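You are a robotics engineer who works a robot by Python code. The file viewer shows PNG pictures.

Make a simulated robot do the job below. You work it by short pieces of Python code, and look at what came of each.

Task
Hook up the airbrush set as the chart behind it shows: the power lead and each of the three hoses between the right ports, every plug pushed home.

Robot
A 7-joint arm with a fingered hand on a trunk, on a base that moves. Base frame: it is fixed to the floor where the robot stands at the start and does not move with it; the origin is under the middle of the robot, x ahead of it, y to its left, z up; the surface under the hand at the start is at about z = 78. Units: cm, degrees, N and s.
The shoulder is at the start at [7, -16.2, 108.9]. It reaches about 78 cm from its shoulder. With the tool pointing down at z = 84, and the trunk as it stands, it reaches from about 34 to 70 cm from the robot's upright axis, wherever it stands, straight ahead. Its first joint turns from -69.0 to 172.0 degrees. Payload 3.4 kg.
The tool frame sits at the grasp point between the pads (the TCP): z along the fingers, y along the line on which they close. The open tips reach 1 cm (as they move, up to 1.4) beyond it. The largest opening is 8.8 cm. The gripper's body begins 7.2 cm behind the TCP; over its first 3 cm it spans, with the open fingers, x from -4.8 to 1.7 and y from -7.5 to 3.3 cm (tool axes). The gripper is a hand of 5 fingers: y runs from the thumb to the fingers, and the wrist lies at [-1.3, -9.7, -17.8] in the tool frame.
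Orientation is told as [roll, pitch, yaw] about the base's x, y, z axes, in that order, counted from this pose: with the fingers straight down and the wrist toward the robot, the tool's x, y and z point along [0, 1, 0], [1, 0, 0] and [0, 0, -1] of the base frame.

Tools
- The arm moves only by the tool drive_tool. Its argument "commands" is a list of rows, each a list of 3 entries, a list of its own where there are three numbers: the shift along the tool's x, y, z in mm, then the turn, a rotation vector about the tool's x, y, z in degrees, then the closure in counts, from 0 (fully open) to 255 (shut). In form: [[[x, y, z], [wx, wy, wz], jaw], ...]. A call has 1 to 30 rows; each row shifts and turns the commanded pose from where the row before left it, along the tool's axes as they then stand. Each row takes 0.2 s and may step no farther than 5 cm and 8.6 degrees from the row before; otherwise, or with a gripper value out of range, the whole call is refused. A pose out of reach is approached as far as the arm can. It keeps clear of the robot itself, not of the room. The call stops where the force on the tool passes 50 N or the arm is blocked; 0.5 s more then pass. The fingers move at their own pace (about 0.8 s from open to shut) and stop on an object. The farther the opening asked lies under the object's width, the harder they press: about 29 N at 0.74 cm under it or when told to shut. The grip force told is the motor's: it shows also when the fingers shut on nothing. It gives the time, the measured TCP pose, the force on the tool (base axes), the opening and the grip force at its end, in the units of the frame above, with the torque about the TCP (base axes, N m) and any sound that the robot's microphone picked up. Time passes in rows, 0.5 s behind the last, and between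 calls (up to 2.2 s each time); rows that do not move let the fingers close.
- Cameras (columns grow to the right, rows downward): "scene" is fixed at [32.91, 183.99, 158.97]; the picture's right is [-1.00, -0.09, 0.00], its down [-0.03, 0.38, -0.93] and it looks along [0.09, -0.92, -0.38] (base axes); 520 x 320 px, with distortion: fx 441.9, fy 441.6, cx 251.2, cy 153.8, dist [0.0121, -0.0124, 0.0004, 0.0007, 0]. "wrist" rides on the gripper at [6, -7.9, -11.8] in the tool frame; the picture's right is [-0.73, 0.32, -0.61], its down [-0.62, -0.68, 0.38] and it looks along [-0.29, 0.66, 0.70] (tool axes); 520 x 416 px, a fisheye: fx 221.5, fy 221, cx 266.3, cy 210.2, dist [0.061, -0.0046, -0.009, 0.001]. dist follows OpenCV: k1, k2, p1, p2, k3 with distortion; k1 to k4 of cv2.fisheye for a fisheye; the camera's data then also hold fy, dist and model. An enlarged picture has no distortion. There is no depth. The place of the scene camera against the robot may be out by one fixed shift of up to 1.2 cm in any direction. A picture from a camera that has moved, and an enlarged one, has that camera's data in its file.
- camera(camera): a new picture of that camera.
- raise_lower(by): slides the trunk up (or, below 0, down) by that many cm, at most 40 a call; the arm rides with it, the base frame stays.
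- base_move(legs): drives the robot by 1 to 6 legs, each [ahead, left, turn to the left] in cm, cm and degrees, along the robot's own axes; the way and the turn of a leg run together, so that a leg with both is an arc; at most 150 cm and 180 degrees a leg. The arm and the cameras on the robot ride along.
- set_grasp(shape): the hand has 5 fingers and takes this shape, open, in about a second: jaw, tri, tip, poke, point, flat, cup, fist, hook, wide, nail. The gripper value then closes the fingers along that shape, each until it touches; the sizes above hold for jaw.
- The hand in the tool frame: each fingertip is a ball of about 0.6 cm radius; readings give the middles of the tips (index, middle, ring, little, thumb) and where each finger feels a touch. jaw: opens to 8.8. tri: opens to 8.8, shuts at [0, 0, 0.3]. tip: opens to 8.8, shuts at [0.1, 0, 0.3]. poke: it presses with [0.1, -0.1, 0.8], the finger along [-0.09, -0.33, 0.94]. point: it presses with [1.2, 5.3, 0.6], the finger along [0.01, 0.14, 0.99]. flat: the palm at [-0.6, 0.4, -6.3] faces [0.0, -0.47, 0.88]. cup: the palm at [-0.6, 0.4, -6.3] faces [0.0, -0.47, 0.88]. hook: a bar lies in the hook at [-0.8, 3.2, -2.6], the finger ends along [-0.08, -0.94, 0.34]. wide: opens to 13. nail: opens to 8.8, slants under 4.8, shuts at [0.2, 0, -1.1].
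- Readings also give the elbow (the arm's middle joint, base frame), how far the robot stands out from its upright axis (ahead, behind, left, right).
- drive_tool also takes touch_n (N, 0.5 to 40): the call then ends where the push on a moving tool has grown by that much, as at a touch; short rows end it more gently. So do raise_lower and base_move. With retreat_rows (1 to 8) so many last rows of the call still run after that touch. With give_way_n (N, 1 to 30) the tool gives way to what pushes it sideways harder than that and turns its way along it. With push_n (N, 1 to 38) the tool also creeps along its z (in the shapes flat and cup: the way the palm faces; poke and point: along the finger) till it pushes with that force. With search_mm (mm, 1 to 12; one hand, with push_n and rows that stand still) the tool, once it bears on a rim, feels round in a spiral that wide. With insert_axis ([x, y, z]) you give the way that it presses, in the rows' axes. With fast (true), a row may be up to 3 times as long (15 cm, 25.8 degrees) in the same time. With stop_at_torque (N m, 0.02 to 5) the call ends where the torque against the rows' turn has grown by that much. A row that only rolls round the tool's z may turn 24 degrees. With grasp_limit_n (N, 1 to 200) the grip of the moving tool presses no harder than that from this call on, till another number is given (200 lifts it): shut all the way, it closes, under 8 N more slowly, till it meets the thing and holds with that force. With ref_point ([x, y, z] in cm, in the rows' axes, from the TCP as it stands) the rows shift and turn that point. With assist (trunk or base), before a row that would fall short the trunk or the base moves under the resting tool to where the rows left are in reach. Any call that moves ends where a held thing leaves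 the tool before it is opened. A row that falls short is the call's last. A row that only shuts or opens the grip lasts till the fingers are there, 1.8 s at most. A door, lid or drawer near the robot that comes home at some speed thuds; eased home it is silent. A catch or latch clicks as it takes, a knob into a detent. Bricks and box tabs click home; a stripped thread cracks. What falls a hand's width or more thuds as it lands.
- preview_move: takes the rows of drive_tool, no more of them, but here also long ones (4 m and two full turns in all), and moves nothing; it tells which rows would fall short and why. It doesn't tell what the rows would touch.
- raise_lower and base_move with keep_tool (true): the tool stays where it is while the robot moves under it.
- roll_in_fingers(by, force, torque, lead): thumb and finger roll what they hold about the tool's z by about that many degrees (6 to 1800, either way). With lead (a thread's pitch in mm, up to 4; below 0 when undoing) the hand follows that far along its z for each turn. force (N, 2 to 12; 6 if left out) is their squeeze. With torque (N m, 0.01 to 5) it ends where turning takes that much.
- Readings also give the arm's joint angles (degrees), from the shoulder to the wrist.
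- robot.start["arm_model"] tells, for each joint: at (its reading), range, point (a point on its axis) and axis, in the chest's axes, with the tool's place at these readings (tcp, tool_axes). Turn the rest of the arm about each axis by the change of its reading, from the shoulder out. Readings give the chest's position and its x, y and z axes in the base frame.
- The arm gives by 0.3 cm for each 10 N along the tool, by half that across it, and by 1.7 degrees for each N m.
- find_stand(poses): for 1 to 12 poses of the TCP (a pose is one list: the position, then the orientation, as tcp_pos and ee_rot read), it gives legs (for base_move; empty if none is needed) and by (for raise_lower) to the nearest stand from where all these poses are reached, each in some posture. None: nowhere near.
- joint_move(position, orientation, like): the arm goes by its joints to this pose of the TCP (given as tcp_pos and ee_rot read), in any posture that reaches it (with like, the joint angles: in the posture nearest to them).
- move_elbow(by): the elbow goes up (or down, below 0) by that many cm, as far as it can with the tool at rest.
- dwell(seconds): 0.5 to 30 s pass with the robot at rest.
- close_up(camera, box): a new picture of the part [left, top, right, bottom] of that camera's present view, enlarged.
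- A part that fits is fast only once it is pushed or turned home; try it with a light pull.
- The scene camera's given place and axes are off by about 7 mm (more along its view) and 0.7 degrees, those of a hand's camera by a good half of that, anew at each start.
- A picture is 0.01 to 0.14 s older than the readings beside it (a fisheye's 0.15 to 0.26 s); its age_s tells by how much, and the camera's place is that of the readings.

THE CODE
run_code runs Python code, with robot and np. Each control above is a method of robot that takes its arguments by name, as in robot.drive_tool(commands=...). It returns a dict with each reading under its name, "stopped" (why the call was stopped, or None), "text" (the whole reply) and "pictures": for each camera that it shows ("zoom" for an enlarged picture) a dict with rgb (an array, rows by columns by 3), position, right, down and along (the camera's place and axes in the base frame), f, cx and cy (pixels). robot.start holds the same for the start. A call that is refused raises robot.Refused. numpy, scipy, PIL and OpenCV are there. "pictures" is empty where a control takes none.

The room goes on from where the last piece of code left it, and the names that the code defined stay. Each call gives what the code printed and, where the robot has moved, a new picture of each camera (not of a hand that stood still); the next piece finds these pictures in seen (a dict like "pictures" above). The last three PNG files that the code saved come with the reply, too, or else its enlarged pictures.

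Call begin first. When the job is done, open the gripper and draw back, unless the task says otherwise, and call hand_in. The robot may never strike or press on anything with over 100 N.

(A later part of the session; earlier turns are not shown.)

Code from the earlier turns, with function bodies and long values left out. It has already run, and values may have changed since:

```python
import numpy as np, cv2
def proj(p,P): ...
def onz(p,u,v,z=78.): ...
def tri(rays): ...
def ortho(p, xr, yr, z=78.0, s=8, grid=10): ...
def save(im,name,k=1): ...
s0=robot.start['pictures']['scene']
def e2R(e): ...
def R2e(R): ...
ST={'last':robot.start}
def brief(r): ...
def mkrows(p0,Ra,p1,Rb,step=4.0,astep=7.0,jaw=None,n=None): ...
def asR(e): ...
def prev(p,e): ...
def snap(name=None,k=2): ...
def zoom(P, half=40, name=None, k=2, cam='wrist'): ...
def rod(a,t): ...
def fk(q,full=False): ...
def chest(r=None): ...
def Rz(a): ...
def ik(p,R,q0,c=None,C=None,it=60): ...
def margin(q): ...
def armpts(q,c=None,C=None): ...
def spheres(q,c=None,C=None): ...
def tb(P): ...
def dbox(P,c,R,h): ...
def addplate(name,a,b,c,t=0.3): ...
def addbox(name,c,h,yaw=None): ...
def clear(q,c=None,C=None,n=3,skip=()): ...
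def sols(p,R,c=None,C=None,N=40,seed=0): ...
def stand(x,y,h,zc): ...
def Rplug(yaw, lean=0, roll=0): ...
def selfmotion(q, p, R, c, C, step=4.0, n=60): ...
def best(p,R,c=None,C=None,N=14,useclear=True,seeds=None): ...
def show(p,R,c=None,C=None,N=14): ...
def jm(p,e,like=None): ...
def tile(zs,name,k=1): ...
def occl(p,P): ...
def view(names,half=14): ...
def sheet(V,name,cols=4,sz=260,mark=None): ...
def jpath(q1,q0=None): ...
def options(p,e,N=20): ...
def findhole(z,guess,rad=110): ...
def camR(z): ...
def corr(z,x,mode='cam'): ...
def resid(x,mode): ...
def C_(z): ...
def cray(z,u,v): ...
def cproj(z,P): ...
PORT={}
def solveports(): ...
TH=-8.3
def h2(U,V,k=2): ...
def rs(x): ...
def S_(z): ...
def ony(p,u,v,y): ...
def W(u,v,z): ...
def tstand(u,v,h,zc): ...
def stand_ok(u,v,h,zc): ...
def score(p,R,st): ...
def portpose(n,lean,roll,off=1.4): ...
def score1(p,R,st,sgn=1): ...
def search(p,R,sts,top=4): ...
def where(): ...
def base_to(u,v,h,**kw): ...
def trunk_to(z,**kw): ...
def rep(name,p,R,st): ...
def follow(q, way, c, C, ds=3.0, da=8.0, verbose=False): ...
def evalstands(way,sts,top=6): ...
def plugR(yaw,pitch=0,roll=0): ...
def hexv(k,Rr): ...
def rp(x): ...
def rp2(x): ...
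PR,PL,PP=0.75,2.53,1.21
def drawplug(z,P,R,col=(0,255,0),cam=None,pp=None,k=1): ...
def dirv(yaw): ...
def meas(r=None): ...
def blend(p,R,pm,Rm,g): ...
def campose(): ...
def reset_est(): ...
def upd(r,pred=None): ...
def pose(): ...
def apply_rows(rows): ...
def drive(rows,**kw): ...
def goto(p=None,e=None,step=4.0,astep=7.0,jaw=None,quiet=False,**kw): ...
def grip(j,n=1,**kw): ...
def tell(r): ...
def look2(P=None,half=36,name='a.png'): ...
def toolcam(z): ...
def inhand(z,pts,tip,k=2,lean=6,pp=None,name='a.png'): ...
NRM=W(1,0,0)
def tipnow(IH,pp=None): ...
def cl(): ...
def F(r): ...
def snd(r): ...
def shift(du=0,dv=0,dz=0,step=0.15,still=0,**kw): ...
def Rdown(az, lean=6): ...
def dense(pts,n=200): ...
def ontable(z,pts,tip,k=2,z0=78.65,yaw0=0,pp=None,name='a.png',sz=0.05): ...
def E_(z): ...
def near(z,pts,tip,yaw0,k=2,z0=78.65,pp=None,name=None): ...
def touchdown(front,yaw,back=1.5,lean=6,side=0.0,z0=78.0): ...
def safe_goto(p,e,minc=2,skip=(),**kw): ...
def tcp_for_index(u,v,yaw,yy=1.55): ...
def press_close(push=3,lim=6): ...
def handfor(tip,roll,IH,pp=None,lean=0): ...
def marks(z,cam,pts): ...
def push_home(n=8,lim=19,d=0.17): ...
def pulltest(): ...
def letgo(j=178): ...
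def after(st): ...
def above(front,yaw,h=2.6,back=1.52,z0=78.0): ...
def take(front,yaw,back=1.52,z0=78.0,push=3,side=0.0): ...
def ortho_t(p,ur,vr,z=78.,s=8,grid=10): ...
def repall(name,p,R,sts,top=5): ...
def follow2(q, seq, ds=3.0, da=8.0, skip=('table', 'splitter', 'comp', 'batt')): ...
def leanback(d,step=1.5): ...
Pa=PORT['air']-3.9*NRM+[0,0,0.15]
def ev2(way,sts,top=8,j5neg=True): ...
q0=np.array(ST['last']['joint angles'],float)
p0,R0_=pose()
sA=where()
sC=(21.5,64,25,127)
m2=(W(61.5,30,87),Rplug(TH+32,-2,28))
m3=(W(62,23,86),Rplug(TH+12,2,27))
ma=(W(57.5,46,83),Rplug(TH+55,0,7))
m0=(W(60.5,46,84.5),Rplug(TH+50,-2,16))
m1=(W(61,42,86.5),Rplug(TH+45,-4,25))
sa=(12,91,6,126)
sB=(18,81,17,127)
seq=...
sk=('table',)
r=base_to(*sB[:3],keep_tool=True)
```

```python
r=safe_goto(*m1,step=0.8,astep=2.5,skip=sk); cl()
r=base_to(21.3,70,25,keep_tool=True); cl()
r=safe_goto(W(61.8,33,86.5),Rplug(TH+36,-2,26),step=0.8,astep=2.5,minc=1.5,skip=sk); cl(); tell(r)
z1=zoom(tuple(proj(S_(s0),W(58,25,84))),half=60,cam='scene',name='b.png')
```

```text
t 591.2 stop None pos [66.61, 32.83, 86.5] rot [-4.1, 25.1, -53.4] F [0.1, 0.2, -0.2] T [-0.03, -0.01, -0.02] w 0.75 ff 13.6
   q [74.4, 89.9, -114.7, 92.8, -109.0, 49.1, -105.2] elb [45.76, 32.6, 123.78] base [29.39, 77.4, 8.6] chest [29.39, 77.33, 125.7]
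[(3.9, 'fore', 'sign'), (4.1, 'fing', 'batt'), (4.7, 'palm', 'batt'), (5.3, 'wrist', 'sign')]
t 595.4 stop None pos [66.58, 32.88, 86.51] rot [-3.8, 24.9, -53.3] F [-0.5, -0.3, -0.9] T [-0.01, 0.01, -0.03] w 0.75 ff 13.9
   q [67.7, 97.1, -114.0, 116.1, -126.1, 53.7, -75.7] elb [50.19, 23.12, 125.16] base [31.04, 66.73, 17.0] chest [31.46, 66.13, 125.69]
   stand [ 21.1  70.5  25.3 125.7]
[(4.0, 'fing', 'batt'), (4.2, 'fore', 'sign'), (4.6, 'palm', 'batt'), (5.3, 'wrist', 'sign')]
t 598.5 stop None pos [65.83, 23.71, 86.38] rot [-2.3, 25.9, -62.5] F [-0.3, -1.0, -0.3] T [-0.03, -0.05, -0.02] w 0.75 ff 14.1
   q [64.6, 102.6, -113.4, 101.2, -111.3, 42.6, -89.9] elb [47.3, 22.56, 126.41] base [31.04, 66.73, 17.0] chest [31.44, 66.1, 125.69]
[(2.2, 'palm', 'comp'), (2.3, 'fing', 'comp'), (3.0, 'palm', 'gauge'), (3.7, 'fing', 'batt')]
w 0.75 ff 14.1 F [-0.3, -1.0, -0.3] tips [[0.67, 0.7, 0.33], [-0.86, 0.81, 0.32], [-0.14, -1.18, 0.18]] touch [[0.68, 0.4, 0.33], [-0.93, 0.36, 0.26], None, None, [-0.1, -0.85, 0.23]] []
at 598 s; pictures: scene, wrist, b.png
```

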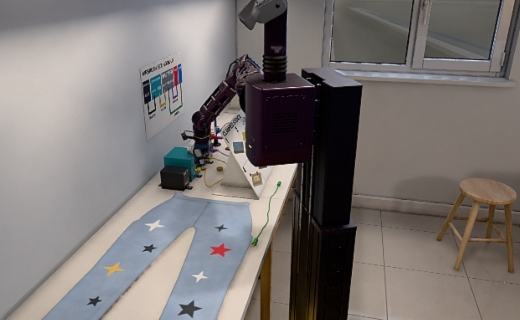

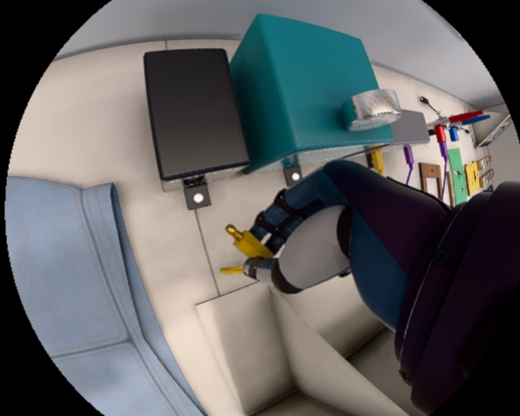

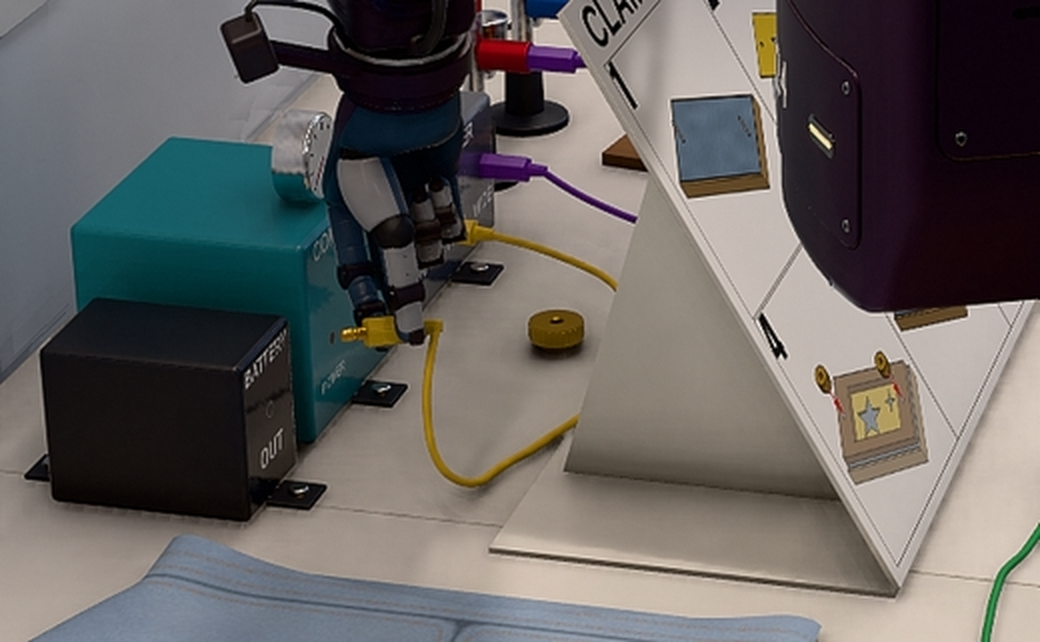

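```python
r=safe_goto(W(61.8,29,86.5),Rplug(TH+20,0,26),step=0.8,astep=2.5,minc=1.5,skip=sk); cl()
r=base_to(21.5,64.3,25,keep_tool=True); cl()
r=safe_goto(W(62.2,21,85),Rplug(TH+2,2,25),step=0.8,astep=2.5,minc=1.5,skip=sk); cl(); tell(r)
z1=zoom(tuple(proj(S_(s0),W(58,25,84))),half=60,cam='scene',name='b.png')
a=zoom(pose()[0]+pose()[1]@[1.0,0,0.4],half=36,name='a.png')
```

```text
t 600.5 stop None pos [65.26, 19.96, 86.45] rot [-0.1, 26.1, -78.3] F [0.3, -0.3, 0.1] T [0.01, 0.0, -0.04] w 0.7 ff 14.1
   q [63.2, 104.9, -113.5, 95.6, -103.5, 40.3, -84.1] elb [46.57, 22.62, 126.66] base [31.04, 66.73, 17.0] chest [31.23, 66.22, 125.21]
[(3.2, 'fore', 'sign'), (3.4, 'palm', 'gauge'), (3.5, 'palm', 'comp'), (3.7, 'fing', 'comp')]
t 602.5 stop None pos [65.29, 19.92, 86.56] rot [-0.1, 26.0, -78.2] F [0.1, -0.2, -0.8] T [-0.02, 0.04, 0.02] w 0.7 ff 14.1
   q [62.4, 103.5, -111.0, 107.7, -115.4, 46.2, -66.5] elb [46.87, 16.41, 126.18] base [30.56, 60.26, 17.3] chest [30.97, 60.0, 125.24]
   stand [ 21.5  64.   25.6 125.2]
[(3.1, 'palm', 'gauge'), (3.4, 'palm', 'comp'), (3.5, 'fing', 'comp'), (3.6, 'fore', 'sign')]
t 605.1 stop None pos [64.68, 11.73, 84.93] rot [1.8, 24.7, -96.3] F [-0.5, -0.8, 0.4] T [0.01, 0.0, 0.0] w 0.75 ff 13.5
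   q [60.2, 101.0, -116.7, 90.6, -102.8, 36.2, -64.6] elb [48.15, 16.27, 126.4] base [30.56, 60.27, 17.3] chest [30.94, 60.03, 126.09]
[(3.0, 'fore', 'sign'), (3.5, 'palm', 'comp'), (3.8, 'fing', 'comp'), (3.8, 'thumb', 'comp')]
w 0.75 ff 13.5 F [-0.5, -0.8, 0.4] tips [[0.67, 0.7, 0.33], [-0.73, 0.83, 0.36], [-0.01, -1.26, 0.2]] touch [[0.66, 0.34, 0.26], [-0.72, 0.34, 0.52], None, None, [0.04, -0.93, 0.16]] []
at 605 s; pictures: scene, wrist, b.png, a.png
```

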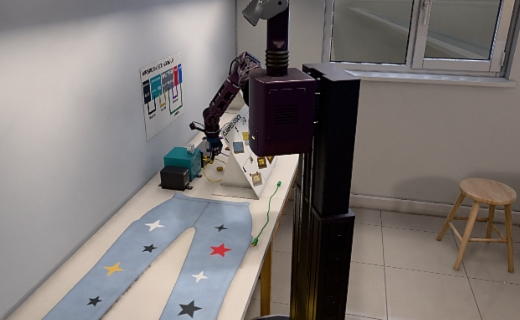

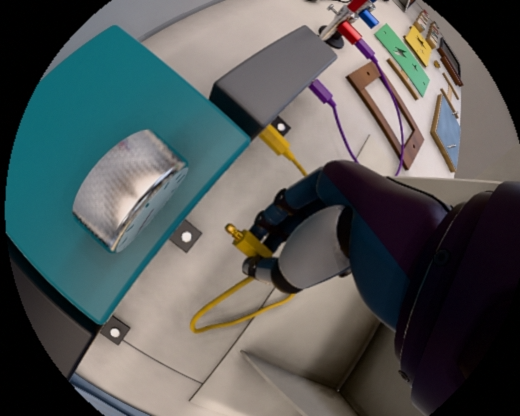

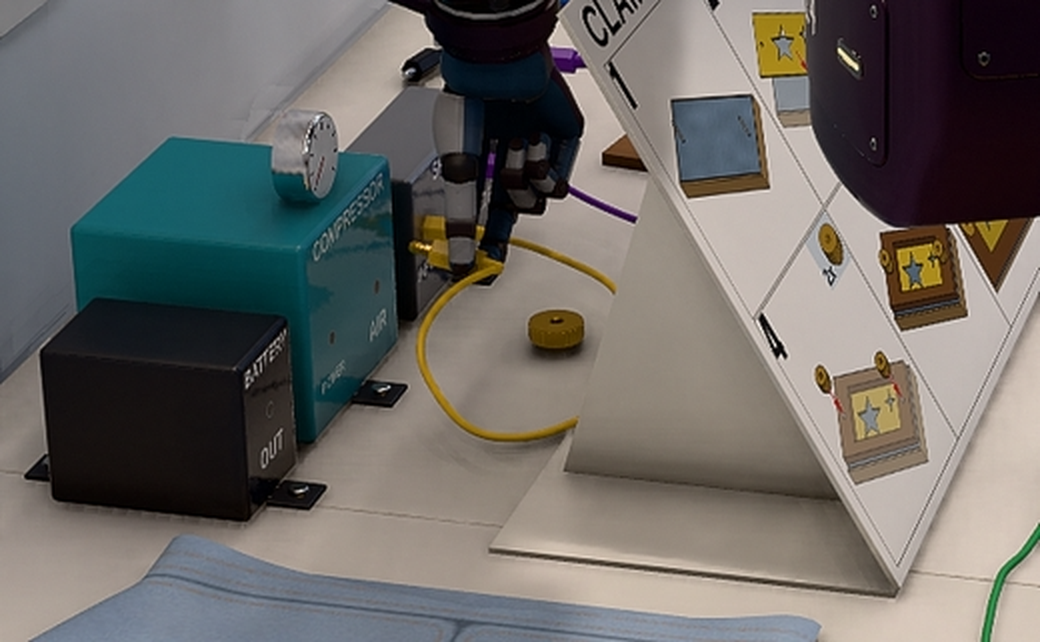

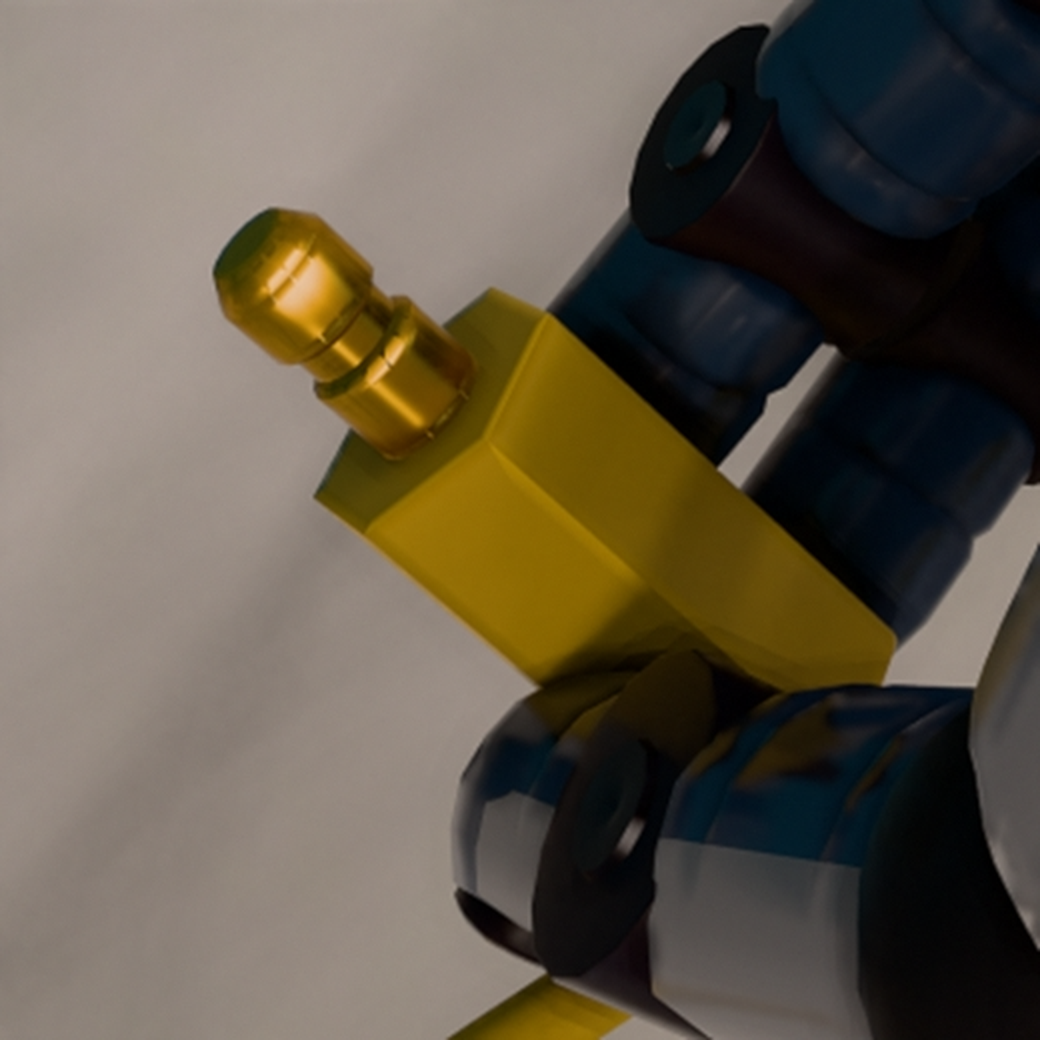

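```python
IH=inhand(a,[(3,0,(491,289)),(2,0,(546,315)),(1,0,(487,440)),(0,0,(365,532)),(5,0,(315,495)),(2,1,(895,636))],(245,243),lean=0,name=None)
Ph,Rh=handfor(PORT['air']-1.2*NRM+W(0,0.05,-0.25),25,IH); print(tb(Ph),R2e(Rh), tb(PORT['air']))
q0=np.array(ST['last']['joint angles'],float)
for d in (0,1.2,2.0):
    q,ok=ik(Ph+d*NRM,Rh,q0); print(d,clear(q,n=5,skip=('table',)))
```

```text
front [ 1.68 -0.42  0.05] yaw,pitch,roll [ 0.6  7.1 -0.3] sd [0.02 0.04 0.06 0.43 0.59 0.75] res [ 0.2  0.3  0.2  0.3 -0.8 -0.2  0.2 -0.1  0.9  0.2 -0.8 -0.6  0.2 -0.
 -2.9 -0.6  0.1  1.2]
[62.93992623 19.5999651  82.82373223] [ -7.3332236   24.96205649 -98.95321235] [67.01584632 20.0249773  83.00698608]
0 [(1.3, 'cam', 'gauge'), (1.4, 'palm', 'comp'), (1.9, 'thumb', 'comp'), (2.0, 'flange', 'gauge'), (2.3, 'palm', 'splitter')]
1.2 [(0.3, 'palm', 'comp'), (0.7, 'thumb', 'comp'), (1.0, 'flange', 'gauge'), (1.3, 'fing', 'comp'), (1.3, 'palm', 'splitter')]
2.0 [(-0.4, 'palm', 'comp'), (-0.1, 'thumb', 'comp'), (0.4, 'flange', 'gauge'), (0.5, 'fing', 'comp'), (0.8, 'palm', 'splitter')]
at 605 s; pictures: none, as the robot has not moved
```

```python
def handat(tip,R,IH,pp=None): return tip-R@(IH[0]+IH[1][:,0]*(pp or PP))
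Rh=Rplug(TH-2.0,-2,25); print('plug axis in table',np.round(Rz(-TH)@Rh@IH[1][:,0],3))
Ph=handat(PORT['air']-0.9*NRM+W(0,0.05,-0.22),Rh,IH)
for d in (0,0.9,1.5):
    q,ok=ik(Ph+d*NRM,Rh,q0); print(d,clear(q,n=5,skip=('table',)))
r=goto(Ph-0.8*NRM+[0,0,0.6],Rh,step=0.4,astep=2,touch_n=4)
r=goto(Ph,Rh,step=0.25,touch_n=4); r=grip(255,2); cl()
a,c=look2(PORT['air']-0.6*NRM,half=50)
def rep(n,IH,pp=None): print('tipnow',np.round(tb(tipnow(IH,pp)),2),'port px',np.round(proj(S_(c),PORT[n])+[520,0]),'tipnow px',np.round(proj(S_(c),tipnow(IH,pp))+[520,0]), 'wrist tip',np.round(proj(E_(a),tipnow(IH,pp))),'port',np.round(proj(E_(a),PORT[n])))
rep('air',IH)
```

```text
plug axis in table [ 0.994 -0.063  0.084]
0 [(1.6, 'cam', 'gauge'), (1.9, 'palm', 'comp'), (2.1, 'thumb', 'comp'), (2.6, 'flange', 'gauge'), (2.6, 'palm', 'splitter')]
0.9 [(1.0, 'palm', 'comp'), (1.2, 'thumb', 'comp'), (1.7, 'cam', 'gauge'), (1.8, 'fing', 'comp'), (1.8, 'flange', 'gauge')]
1.5 [(0.4, 'palm', 'comp'), (0.6, 'thumb', 'comp'), (1.2, 'fing', 'comp'), (1.2, 'flange', 'gauge'), (1.4, 'palm', 'splitter')]
t 606.8 stop None pos [64.61, 10.71, 83.09] rot [-2.3, 25.1, -100.4] F [0.1, -0.8, -0.7] T [0.0, -0.01, 0.0] w 0.75 ff 13.6
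   q [59.2, 95.8, -119.0, 82.5, -92.3, 36.2, -71.0] elb [50.25, 16.69, 125.14] base [30.56, 60.28, 17.3] chest [30.96, 60.02, 126.08]
t 607.9 stop None pos [65.44, 10.66, 82.54] rot [-2.3, 25.1, -100.4] F [-0.1, 0.3, 0.9] T [-0.02, -0.02, 0.02] w 0.75 ff 13.9
   q [59.1, 93.9, -119.3, 80.1, -90.3, 35.8, -72.3] elb [51.03, 17.28, 124.61] base [30.56, 60.28, 17.3] chest [30.97, 60.02, 126.08]
[(1.8, 'cam', 'gauge'), (1.8, 'palm', 'comp'), (2.1, 'thumb', 'comp'), (2.5, 'flange', 'gauge')]
tipnow [66.08 20.12 82.74] port px [753. 260.] tipnow px [802. 280.] wrist tip [292. 278.] port [243. 228.]
at 608 s; pictures: scene, wrist, a.png
```

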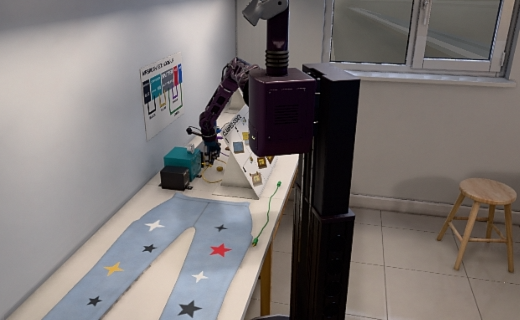

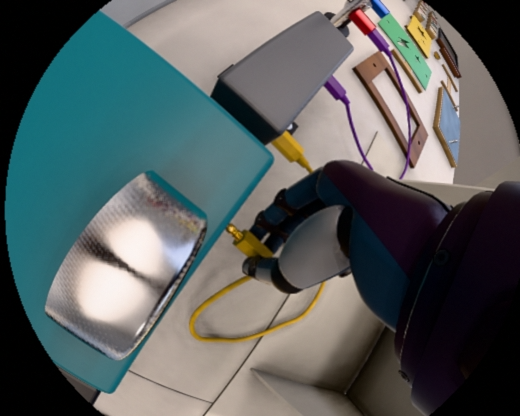

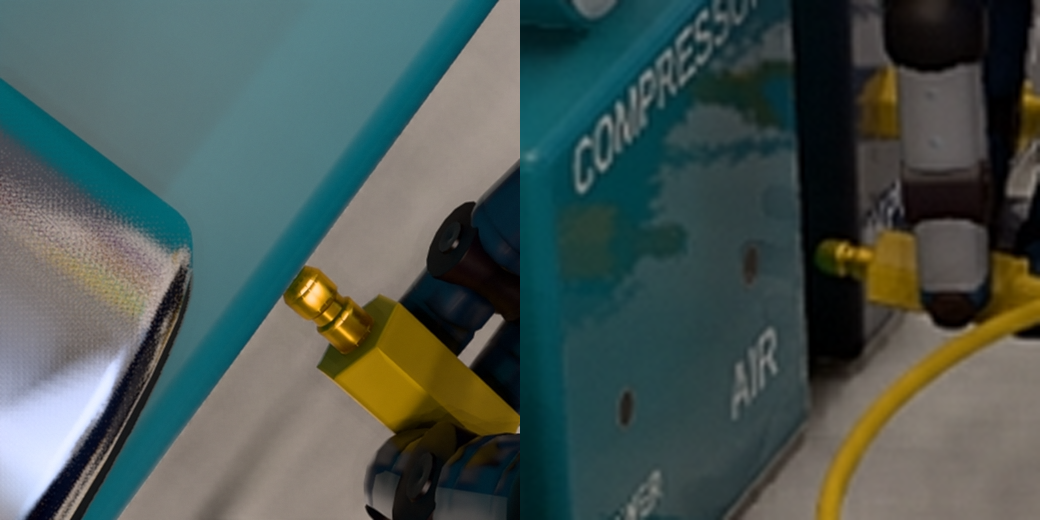

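```python
Rh=Rplug(TH+1.2,-2,25)
Ph=handat(PORT['air']-0.35*NRM+W(0,0.08,-0.5),Rh,IH)
r=goto(Ph,Rh,step=0.2,astep=1.2,touch_n=4); r=grip(255,2); cl()
a,c=look2(PORT['air']-0.6*NRM,half=50); rep('air',IH)
```

```text
t 609.8 stop None pos [66.03, 10.27, 82.4] rot [-1.8, 24.9, -97.0] F [-0.2, -0.7, 0.6] T [0.0, -0.03, 0.01] w 0.7 ff 13.9
   q [58.7, 92.8, -119.4, 78.2, -89.3, 34.7, -76.4] elb [51.38, 17.36, 124.34] base [30.56, 60.28, 17.3] chest [30.98, 60.02, 126.09]
[(1.0, 'palm', 'comp'), (1.5, 'thumb', 'comp'), (1.6, 'cam', 'gauge'), (1.9, 'fing', 'comp')]
tipnow [66.67 20.07 82.53] port px [753. 260.] tipnow px [773. 288.] wrist tip [255. 236.] port [247. 217.]
at 610 s; pictures: scene, wrist, a.png
```

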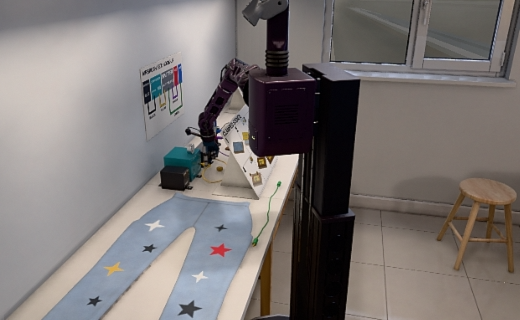

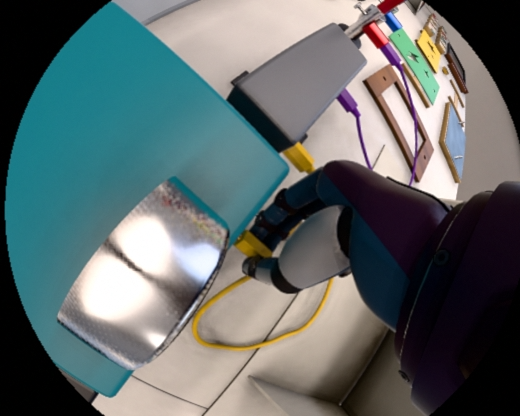

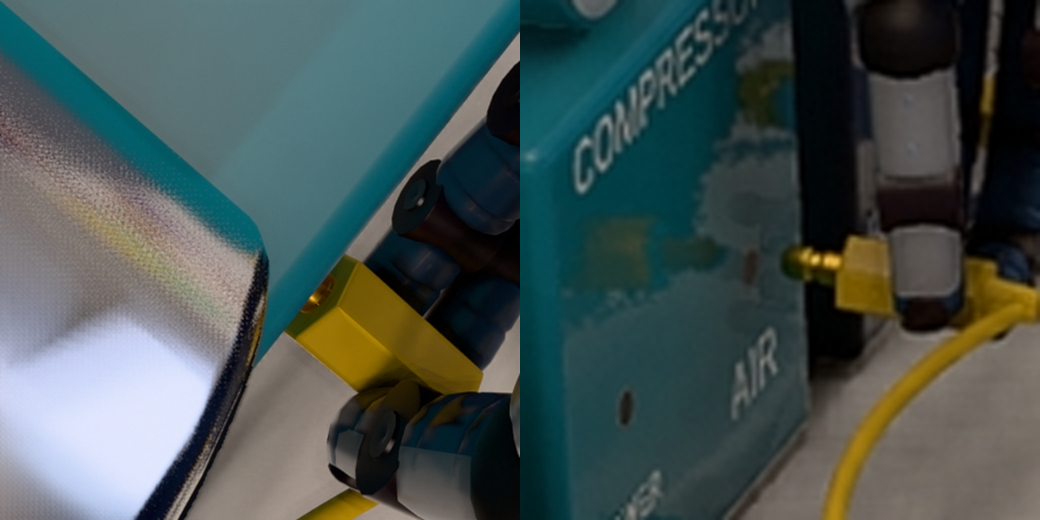

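```python
r=shift(0.25,0.0,-0.13,step=0.2,still=1,touch_n=4)
for i in range(4):
    r=shift(0.2,0,0,step=0.2,still=3)
    if F(r)[0]<-3.5: break
a,c=look2(PORT['air']-0.6*NRM,half=50); rep('air',IH); tell(r); cl()
```

```text
stop: None | tcp [64.05 19.64 82.22] F [ 0.1  0.5 -0.7] w 0.75 ff 14.5 []
stop: None | tcp [64.26 19.64 82.23] F [-0.2 -0.   0.7] w 0.76 ff 13.9 []
stop: None | tcp [64.46 19.65 82.25] F [-0.1 -0.5 -1. ] w 0.71 ff 14.3 []
stop: None | tcp [64.65 19.68 82.29] F [-1.9  2.2  0.2] w 0.77 ff 14.2 []
stop: None | tcp [64.82 19.67 82.29] F [-2.6  1.4  0.3] w 0.77 ff 14.4 []
tipnow [67.69 20.13 82.47] port px [753. 260.] tipnow px [717. 287.] wrist tip [192. 189.] port [249. 218.]
w 0.77 ff 14.4 F [-2.4, 1.8, 0.3] tips [[0.67, 0.74, 0.29], [-0.71, 0.81, 0.31], [0.03, -1.29, 0.15]] touch [[0.62, 0.4, 0.28], [-0.7, 0.41, 0.29], None, None, [-0.01, -0.94, 0.24]] []
[(0.1, 'palm', 'comp'), (0.6, 'thumb', 'comp'), (1.0, 'fing', 'comp'), (1.1, 'flange', 'gauge')]
at 615 s; pictures: scene, wrist, a.png
```

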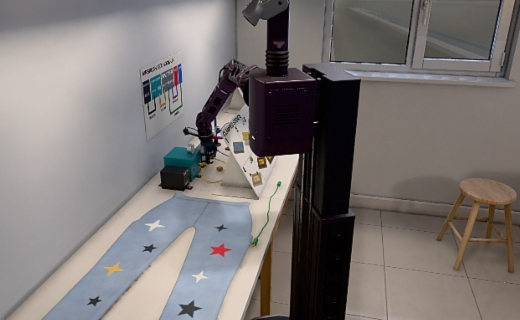

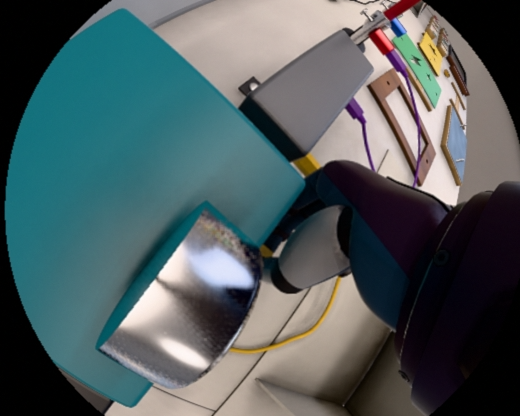

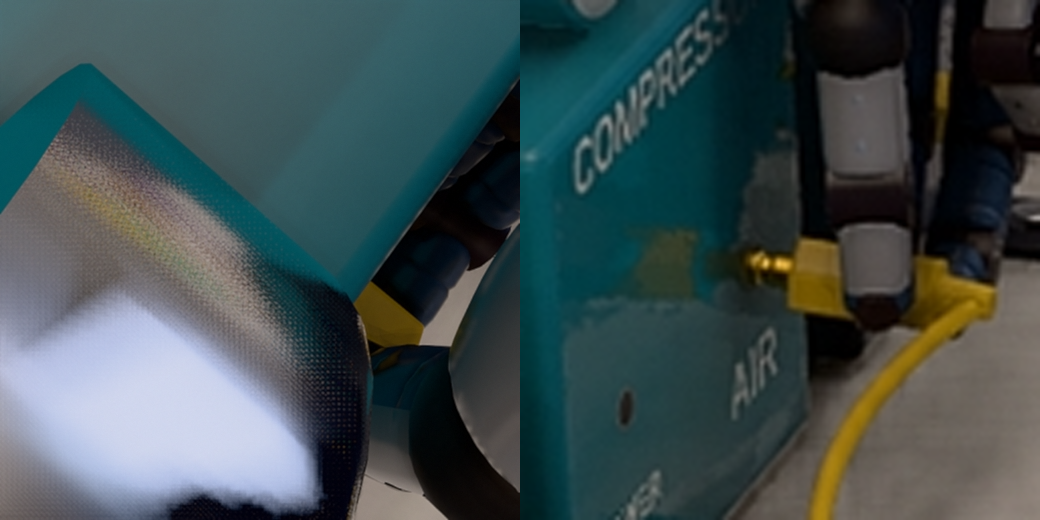

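```python
r=shift(0.12,0.06,0.22,step=0.1,still=2)
r=leanback(5); r=shift(0.15,0,0.05,step=0.1,still=2); r=leanback(5); cl()
a,c=look2(PORT['air']-0.6*NRM,half=50); rep('air',IH); tell(r)
```

```text
stop: None | tcp [64.9  19.73 82.51] F [-4.1  1.1 -0.4] w 0.77 ff 14.0 []
t 617.0 stop None pos [67.02, 10.21, 82.53] rot [3.8, 25.1, -94.5] F [-1.8, 1.1, -0.9] T [-0.04, 0.01, 0.01] w 0.65 ff 13.8
   q [57.9, 93.6, -119.3, 79.4, -92.6, 29.1, -72.6] elb [50.97, 17.0, 124.64] base [30.56, 60.28, 17.3] chest [30.96, 59.95, 126.08]
F [-0.6 -0.3  0.2]
stop: None | tcp [65.   19.7  82.58] F [-1.9  1.2 -0.7] w 0.71 ff 14.1 []
t 619.7 stop None pos [67.2, 10.41, 82.44] rot [9.0, 24.5, -92.4] F [-1.4, 0.2, -2.6] T [-0.01, 0.04, 0.02] w 0.72 ff 14.1
   q [56.7, 95.0, -120.0, 82.6, -102.4, 23.2, -62.0] elb [50.17, 17.07, 125.06] base [30.56, 60.27, 17.3] chest [30.78, 59.99, 126.0]
F [-0.6 -1.2 -2.2]
[(1.1, 'palm', 'comp'), (1.5, 'fing', 'comp'), (1.5, 'thumb', 'comp'), (1.9, 'palm', 'splitter')]
tipnow [67.76 20.25 83.18] port px [753. 260.] tipnow px [709. 253.] wrist tip [181. 200.] port [235. 224.]
w 0.75 ff 13.7 F [-0.8, -1.1, -2.2] tips [[0.64, 0.92, 0.28], [-0.69, 0.84, 0.32], [-0.03, -1.17, 0.19]] touch [[0.7, 0.45, 0.35], [-0.86, 0.31, 0.31], None, None, [0.04, -0.86, 0.22]] []
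at 620 s; pictures: scene, wrist, a.png
```

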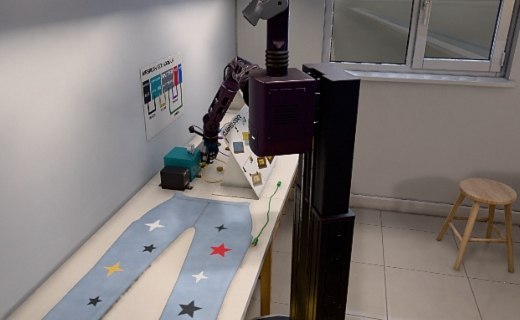

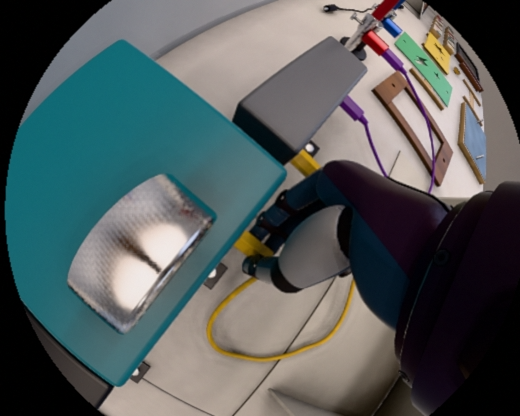

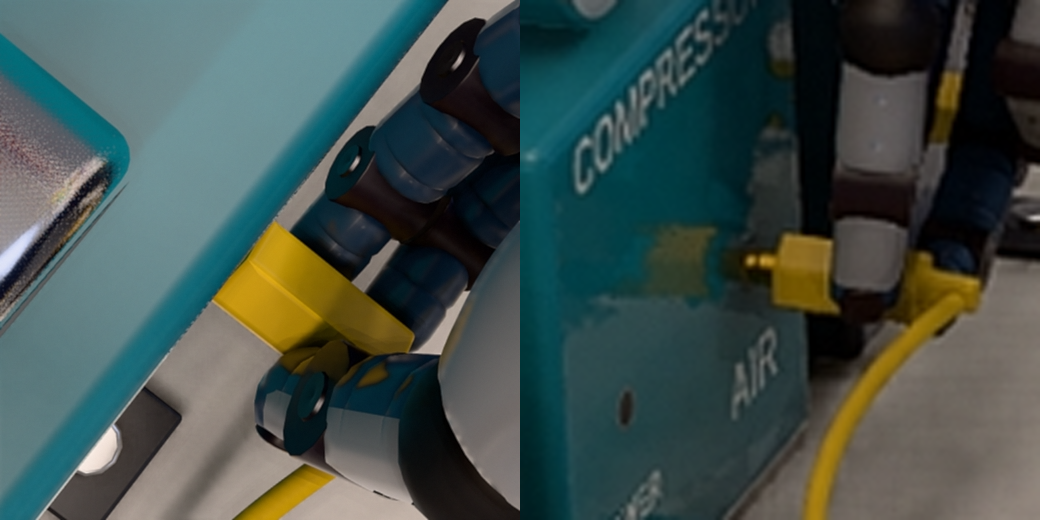

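```python
r=leanback(-1.5)
r=shift(0,0,0.12,still=2)
r=grip(255,1,grasp_limit_n=25); tell(r)
def push2(n=10,lim=19):
    for i in range(n):
        r=shift(0.17,0,0,step=0.2,still=3); print('   ',[r['fingertips'][i] for i in (0,1,4)])
        if F(r)[0]<-lim or snd(r) or r['stopped']: break
    tell(r); return r
r=push2()
a,c=look2(PORT['air']-0.6*NRM,half=50); cl()
```

```text
t 620.7 stop None pos [67.3, 10.23, 82.41] rot [7.5, 24.5, -93.0] F [-2.5, 1.7, -2.0] T [0.01, 0.02, 0.03] w 0.77 ff 13.5
   q [56.8, 94.4, -119.6, 81.5, -99.2, 24.9, -65.3] elb [50.85, 16.91, 124.76] base [30.56, 60.28, 17.3] chest [30.77, 60.04, 126.01]
F [-2.4  2.2 -1.5]
stop: None | tcp [65.02 19.75 82.59] F [-1.3  0.4 -3.3] w 0.77 ff 14.1 []
w 0.6 ff 24.9 F [-2.0, 0.7, -1.4] tips [[0.75, 0.78, 0.25], [-0.72, 0.84, 0.26], [-0.06, -1.12, 0.15]] touch [[0.68, 0.47, 0.27], [-0.69, 0.49, 0.32], None, None, [-0.06, -0.87, 0.17]] []
stop: None | tcp [65.16 19.75 82.61] F [-3.2  1.  -1.7] w 0.57 ff 24.8 []
    [[0.67, 0.86, 0.26], [-0.72, 0.84, 0.26], [-0.06, -1.12, 0.15]]
stop: None | tcp [65.26 19.71 82.61] F [-6.3  1.  -1.3] w 0.57 ff 24.9 []
    [[0.67, 0.86, 0.26], [-0.72, 0.84, 0.26], [-0.18, -1.06, 0.23]]
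stop: None | tcp [65.36 19.68 82.6 ] F [-8.4 -0.3 -2. ] w 0.57 ff 25.3 []
    [[0.67, 0.86, 0.26], [-0.72, 0.84, 0.26], [-0.18, -1.06, 0.23]]
stop: None | tcp [65.42 19.66 82.59] F [-11.3   1.5  -2.1] w 0.57 ff 25.1 []
    [[0.67, 0.86, 0.26], [-0.72, 0.84, 0.26], [-0.18, -1.06, 0.23]]
stop: None | tcp [65.48 19.65 82.57] F [-13.2  -0.7  -2.2] w 0.57 ff 25.0 []
    [[0.67, 0.86, 0.26], [-0.72, 0.84, 0.26], [-0.18, -1.06, 0.23]]
stop: None | tcp [65.54 19.61 82.55] F [-16.8  -0.2  -2. ] w 0.49 ff 25.0 []
    [[0.66, 0.67, 0.3], [-0.78, 0.77, 0.39], [-0.38, -1.2, 0.1]]
stop: None | tcp [65.64 19.6  82.53] F [-16.5   0.4  -2.9] w 0.52 ff 25.5 []
    [[0.66, 0.67, 0.3], [-0.72, 0.82, 0.46], [-0.35, -1.25, 0.2]]
stop: None | tcp [65.73 19.58 82.54] F [-17.9   1.   -3.5] w 0.47 ff 24.6 []
    [[0.66, 0.67, 0.3], [-0.72, 0.82, 0.46], [-0.45, -1.28, 0.25]]
stop: None | tcp [65.84 19.58 82.55] F [-18.8  -1.   -3.5] w 0.47 ff 24.8 []
    [[0.66, 0.67, 0.3], [-0.72, 0.82, 0.46], [-0.58, -1.12, 0.14]]
stop: None | tcp [65.93 19.55 82.55] F [-19.6  -0.4  -1.6] w 0.46 ff 24.9 []
    [[0.66, 0.67, 0.3], [-0.72, 0.82, 0.46], [-0.72, -1.21, 0.06]]
w 0.46 ff 24.9 F [-19.5, 2.4, -1.6] tips [[0.66, 0.67, 0.3], [-0.72, 0.82, 0.46], [-0.72, -1.21, 0.06]] touch [[0.47, 0.42, 0.22], [-0.72, 0.46, 0.29], None, None, [-0.75, -0.84, 0.22]] []
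[(0.1, 'palm', 'comp'), (0.4, 'thumb', 'comp'), (0.6, 'fing', 'comp'), (1.1, 'palm', 'splitter')]
at 632 s; pictures: scene, wrist, a.png
```

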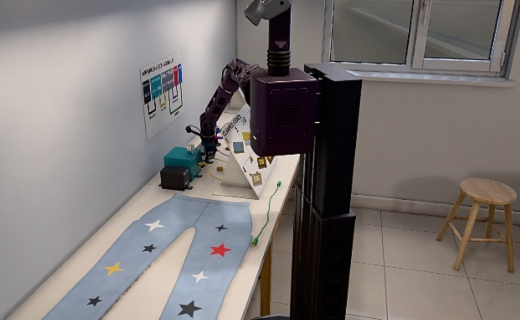

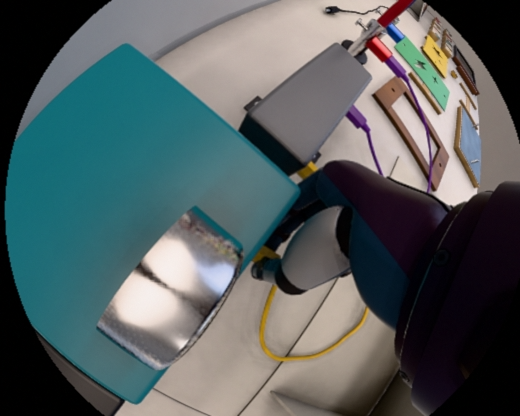

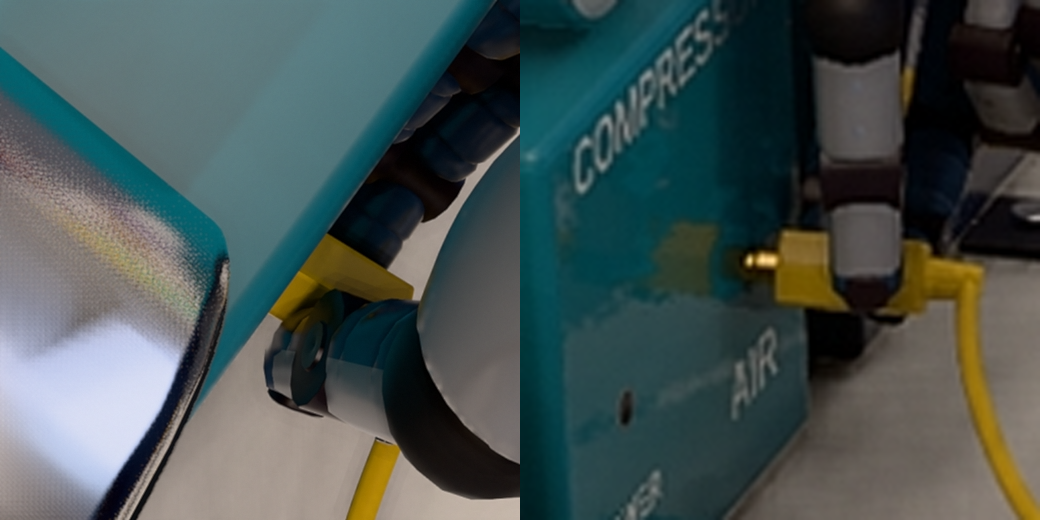

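```python
for i in range(12):
    r=shift(-0.15,0.02,0,step=0.2,still=2)
    if F(r)[0]>-3: break
r=grip(255,1,grasp_limit_n=10); r=shift(0,0.1,0,still=2)
r=grip(192,2); tell(r)
r=goto(W(64.95,19.8,82.65),Rplug(TH,7,25),step=0.2,astep=1.5); r=grip(192,3); print(tb(pose()[0]))
r=goto(W(64.95,19.8,82.65),Rplug(TH,7,25),step=0.2,astep=1.5); r=grip(192,2); print(tb(pose()[0]))
a,c=look2(PORT['air']-0.6*NRM,half=50,name='b.png'); tell(r)
a=zoom(pose()[0]+pose()[1]@[0.5,0,0.4],half=36,name='a.png')
```

```text
stop: None | tcp [65.76 19.54 82.56] F [-18.4  -1.   -3.5] w 0.46 ff 25.1 []
stop: None | tcp [65.64 19.53 82.55] F [-16.4  -2.2  -1.1] w 0.46 ff 25.1 []
stop: None | tcp [65.54 19.56 82.55] F [-12.8  -2.9  -1.2] w 0.46 ff 24.8 []
stop: None | tcp [65.45 19.59 82.53] F [-8.8 -3.  -1.1] w 0.46 ff 25.2 []
stop: None | tcp [65.37 19.62 82.52] F [-7.8 -3.4 -1.2] w 0.46 ff 25.3 []
stop: None | tcp [65.32 19.63 82.53] F [-5.6 -3.8 -2. ] w 0.47 ff 24.9 []
stop: None | tcp [65.28 19.64 82.55] F [-3.1 -3.8 -1.6] w 0.46 ff 24.7 []
stop: None | tcp [65.26 19.67 82.55] F [-1.5 -5.6 -1.9] w 0.46 ff 25.3 []
stop: None | tcp [65.37 19.81 82.59] F [-0.8 -3.6 -1.5] w 0.6 ff 9.9 []
w 2.39 ff 0.1 F [0.8, 0.9, 0.0] tips [[0.81, 1.76, 0.35], [-0.84, 1.67, 0.26], [0.0, -1.83, 0.17]] touch None []
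t 642.3 stop None pos [67.32, 10.5, 82.63] rot [7.3, 25.4, -97.9] F [-0.1, 0.4, -0.1] T [-0.01, -0.03, 0.0] w 2.39 ff 0.1
   q [56.2, 94.5, -118.1, 82.0, -98.1, 26.8, -61.5] elb [50.51, 16.58, 124.64] base [30.56, 60.27, 17.3] chest [30.91, 60.02, 126.01]
[65.00129253 19.87990207 82.64337238]
t 643.7 stop None pos [67.33, 10.41, 82.62] rot [7.2, 25.3, -98.0] F [0.7, 0.8, 0.1] T [0.03, 0.04, 0.0] w 2.39 ff 0.0
   q [56.2, 94.8, -118.0, 82.1, -98.0, 26.9, -61.8] elb [50.31, 17.19, 124.77] base [30.56, 60.28, 17.3] chest [30.88, 60.03, 126.02]
[64.99873355 19.84470017 82.6545606 ]
w 2.39 ff 0.0 F [-0.1, -0.3, 0.2] tips [[0.81, 1.76, 0.35], [-0.84, 1.67, 0.26], [0.0, -1.83, 0.17]] touch None []
at 644 s; pictures: scene, wrist, b.png, a.png
```

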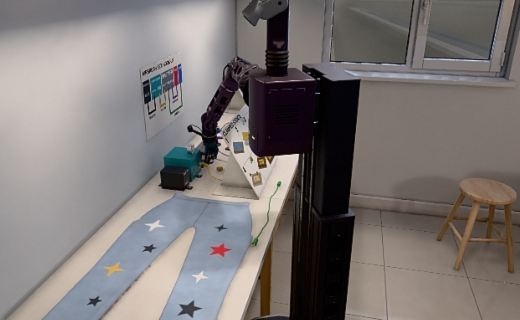

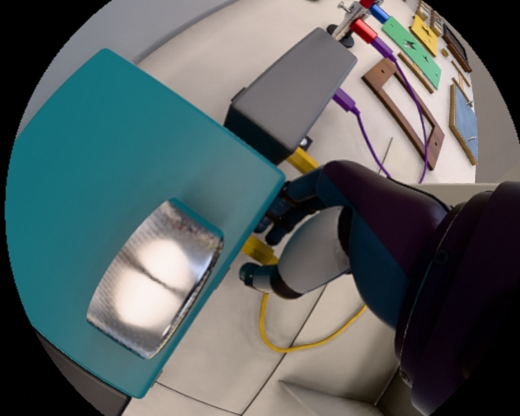

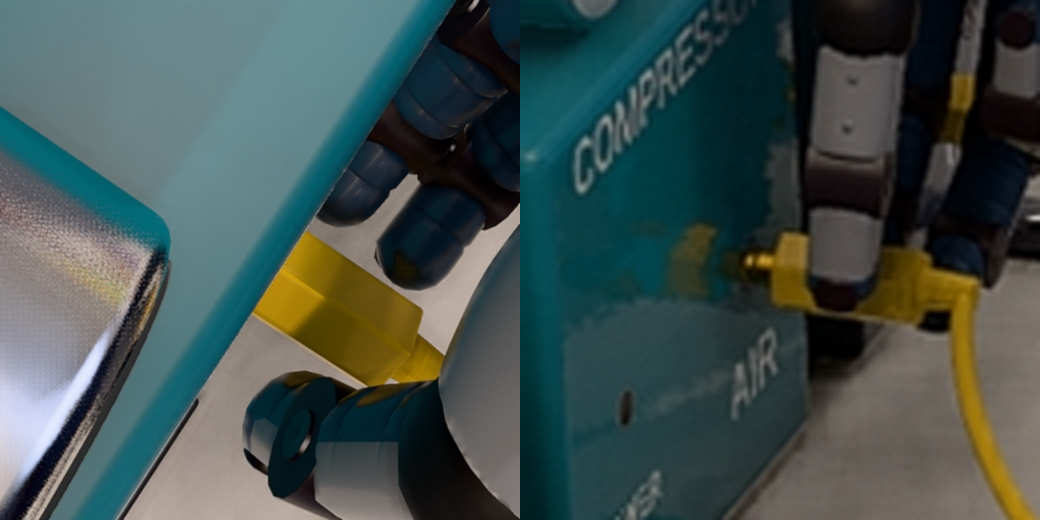

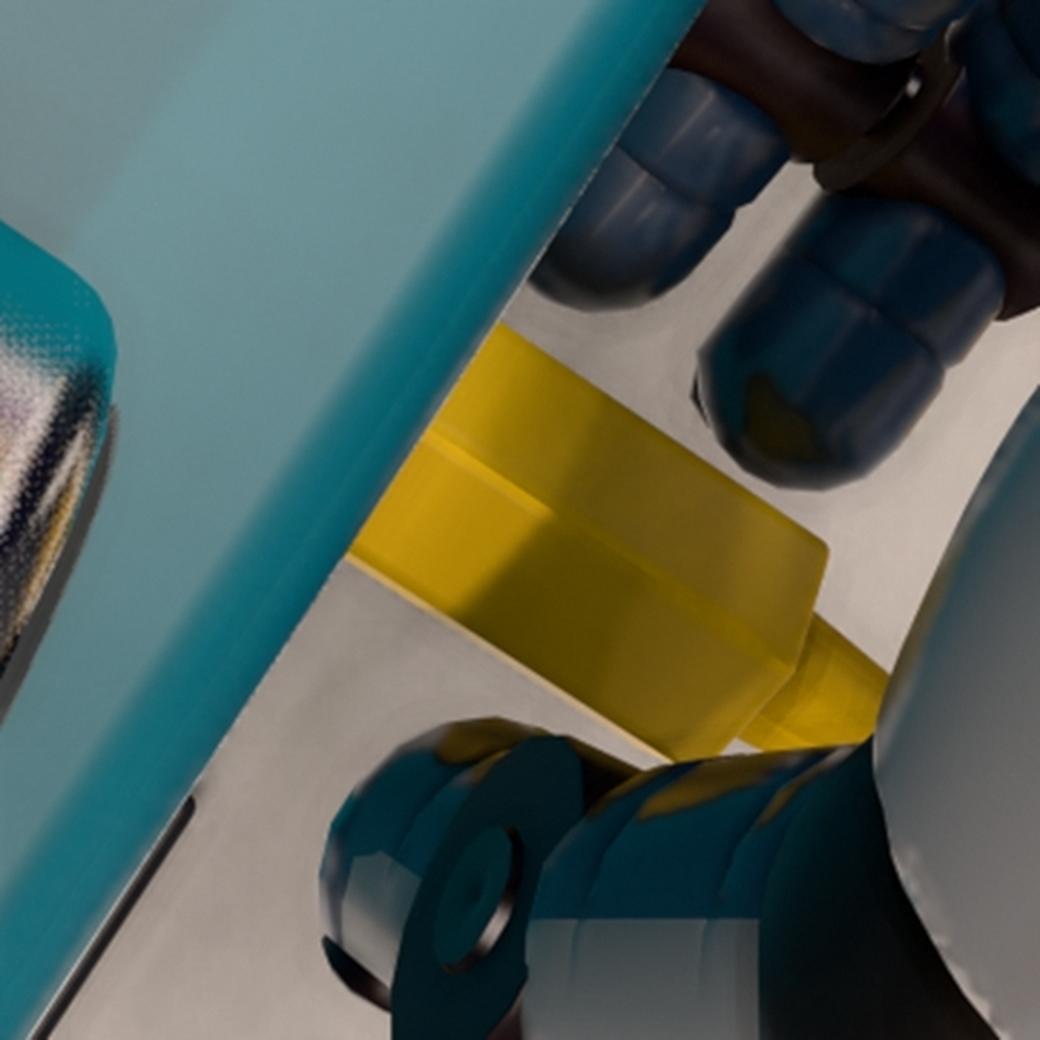

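```python
r=goto(W(65.0,19.82,82.68),Rplug(TH-4,7,25),step=0.2,astep=1.5); r=grip(192,2)
r=grip(255,2,grasp_limit_n=14); tell(r)
r=shift(0,0,0.08,still=1)
r=grip(255,1,grasp_limit_n=22); tell(r)
def push2(n=10,lim=16,dv=0.02):
    for i in range(n):
        r=shift(0.17,dv,0,step=0.2,still=3); print('   ',[r['fingertips'][i] for i in (0,1,4)])
        if F(r)[0]<-lim or snd(r) or r['stopped']: break
    tell(r); return r
r=push2(n=8)
a,c=look2(PORT['air']-0.6*NRM,half=50); cl()
```

```text
t 645.1 stop None pos [67.33, 10.42, 82.57] rot [7.0, 25.0, -102.3] F [0.0, 0.1, 0.0] T [0.0, 0.0, -0.02] w 2.39 ff 0.1
   q [56.0, 94.6, -117.5, 82.6, -99.3, 28.6, -56.3] elb [50.48, 16.91, 125.1] base [30.56, 60.28, 17.3] chest [30.91, 60.03, 126.02]
w 0.63 ff 13.5 F [-0.8, 0.1, -0.7] tips [[0.82, 0.81, 0.31], [-0.59, 0.92, 0.34], [-0.01, -1.21, 0.3]] touch [[0.9, 0.53, 0.3], [-0.63, 0.51, 0.35], None, None, [-0.04, -0.72, 0.28]] []
stop: None | tcp [65.   19.88 82.77] F [-2.7  0.9  0.2] w 0.65 ff 13.9 []
w 0.49 ff 22.1 F [-0.3, 0.3, 0.4] tips [[0.26, 0.78, 0.27], [-0.51, 0.77, 0.28], [-0.01, -1.21, 0.3]] touch [[0.32, 0.53, 0.27], [-0.3, 0.67, 0.19], None, None, [-0.06, -0.92, 0.24]] []
stop: None | tcp [65.19 19.91 82.8 ] F [-1.8  0.8 -0.7] w 0.51 ff 22.0 []
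    [[0.26, 0.78, 0.27], [-0.55, 0.67, 0.3], [-0.14, -1.13, 0.19]]
stop: None | tcp [65.32 19.9  82.77] F [-2.5 -1.6 -0.2] w 0.44 ff 22.0 []
    [[0.93, 0.72, 0.28], [-1.06, 0.79, 0.26], [-0.21, -1.2, 0.3]]
stop: None | tcp [65.42 19.89 82.74] F [-5.5 -0.6  0. ] w 0.4 ff 22.7 []
    [[0.86, 0.92, 0.44], [-0.57, 1.01, 0.36], [-0.22, -1.0, 0.21]]
stop: None | tcp [65.49 19.86 82.75] F [-8.2  0.  -0.4] w 0.4 ff 22.0 []
    [[0.99, 0.87, 0.46], [-0.69, 0.93, 0.45], [-0.22, -1.0, 0.21]]
stop: None | tcp [65.55 19.88 82.75] F [-9.1  1.1 -0.1] w 0.42 ff 22.1 []
    [[0.99, 0.87, 0.46], [-0.69, 0.93, 0.45], [-0.18, -1.07, 0.21]]
stop: None | tcp [65.65 19.91 82.76] F [-12.3  -0.5   0.1] w 0.41 ff 21.5 []
    [[0.88, 0.82, 0.24], [-0.78, 0.99, 0.35], [-0.18, -1.07, 0.21]]
stop: None | tcp [65.8  19.94 82.76] F [-10.1  -1.4  -0.1] w 0.41 ff 22.0 ['heard: snap']
    [[0.88, 0.83, 0.26], [-0.78, 0.99, 0.35], [0.04, -1.09, 0.23]]
w 0.41 ff 22.0 F [-10.2, 0.1, -0.1] tips [[0.88, 0.83, 0.26], [-0.78, 0.99, 0.35], [0.04, -1.09, 0.23]] touch [[0.93, 0.7, 0.25], [-0.7, 0.58, 0.28], None, None, [0.0, -0.69, 0.3]] ['heard: snap']
[(0.3, 'thumb', 'comp'), (0.5, 'palm', 'comp'), (0.9, 'fing', 'comp'), (1.6, 'flange', 'gauge')]
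at 656 s; pictures: scene, wrist, a.png
```

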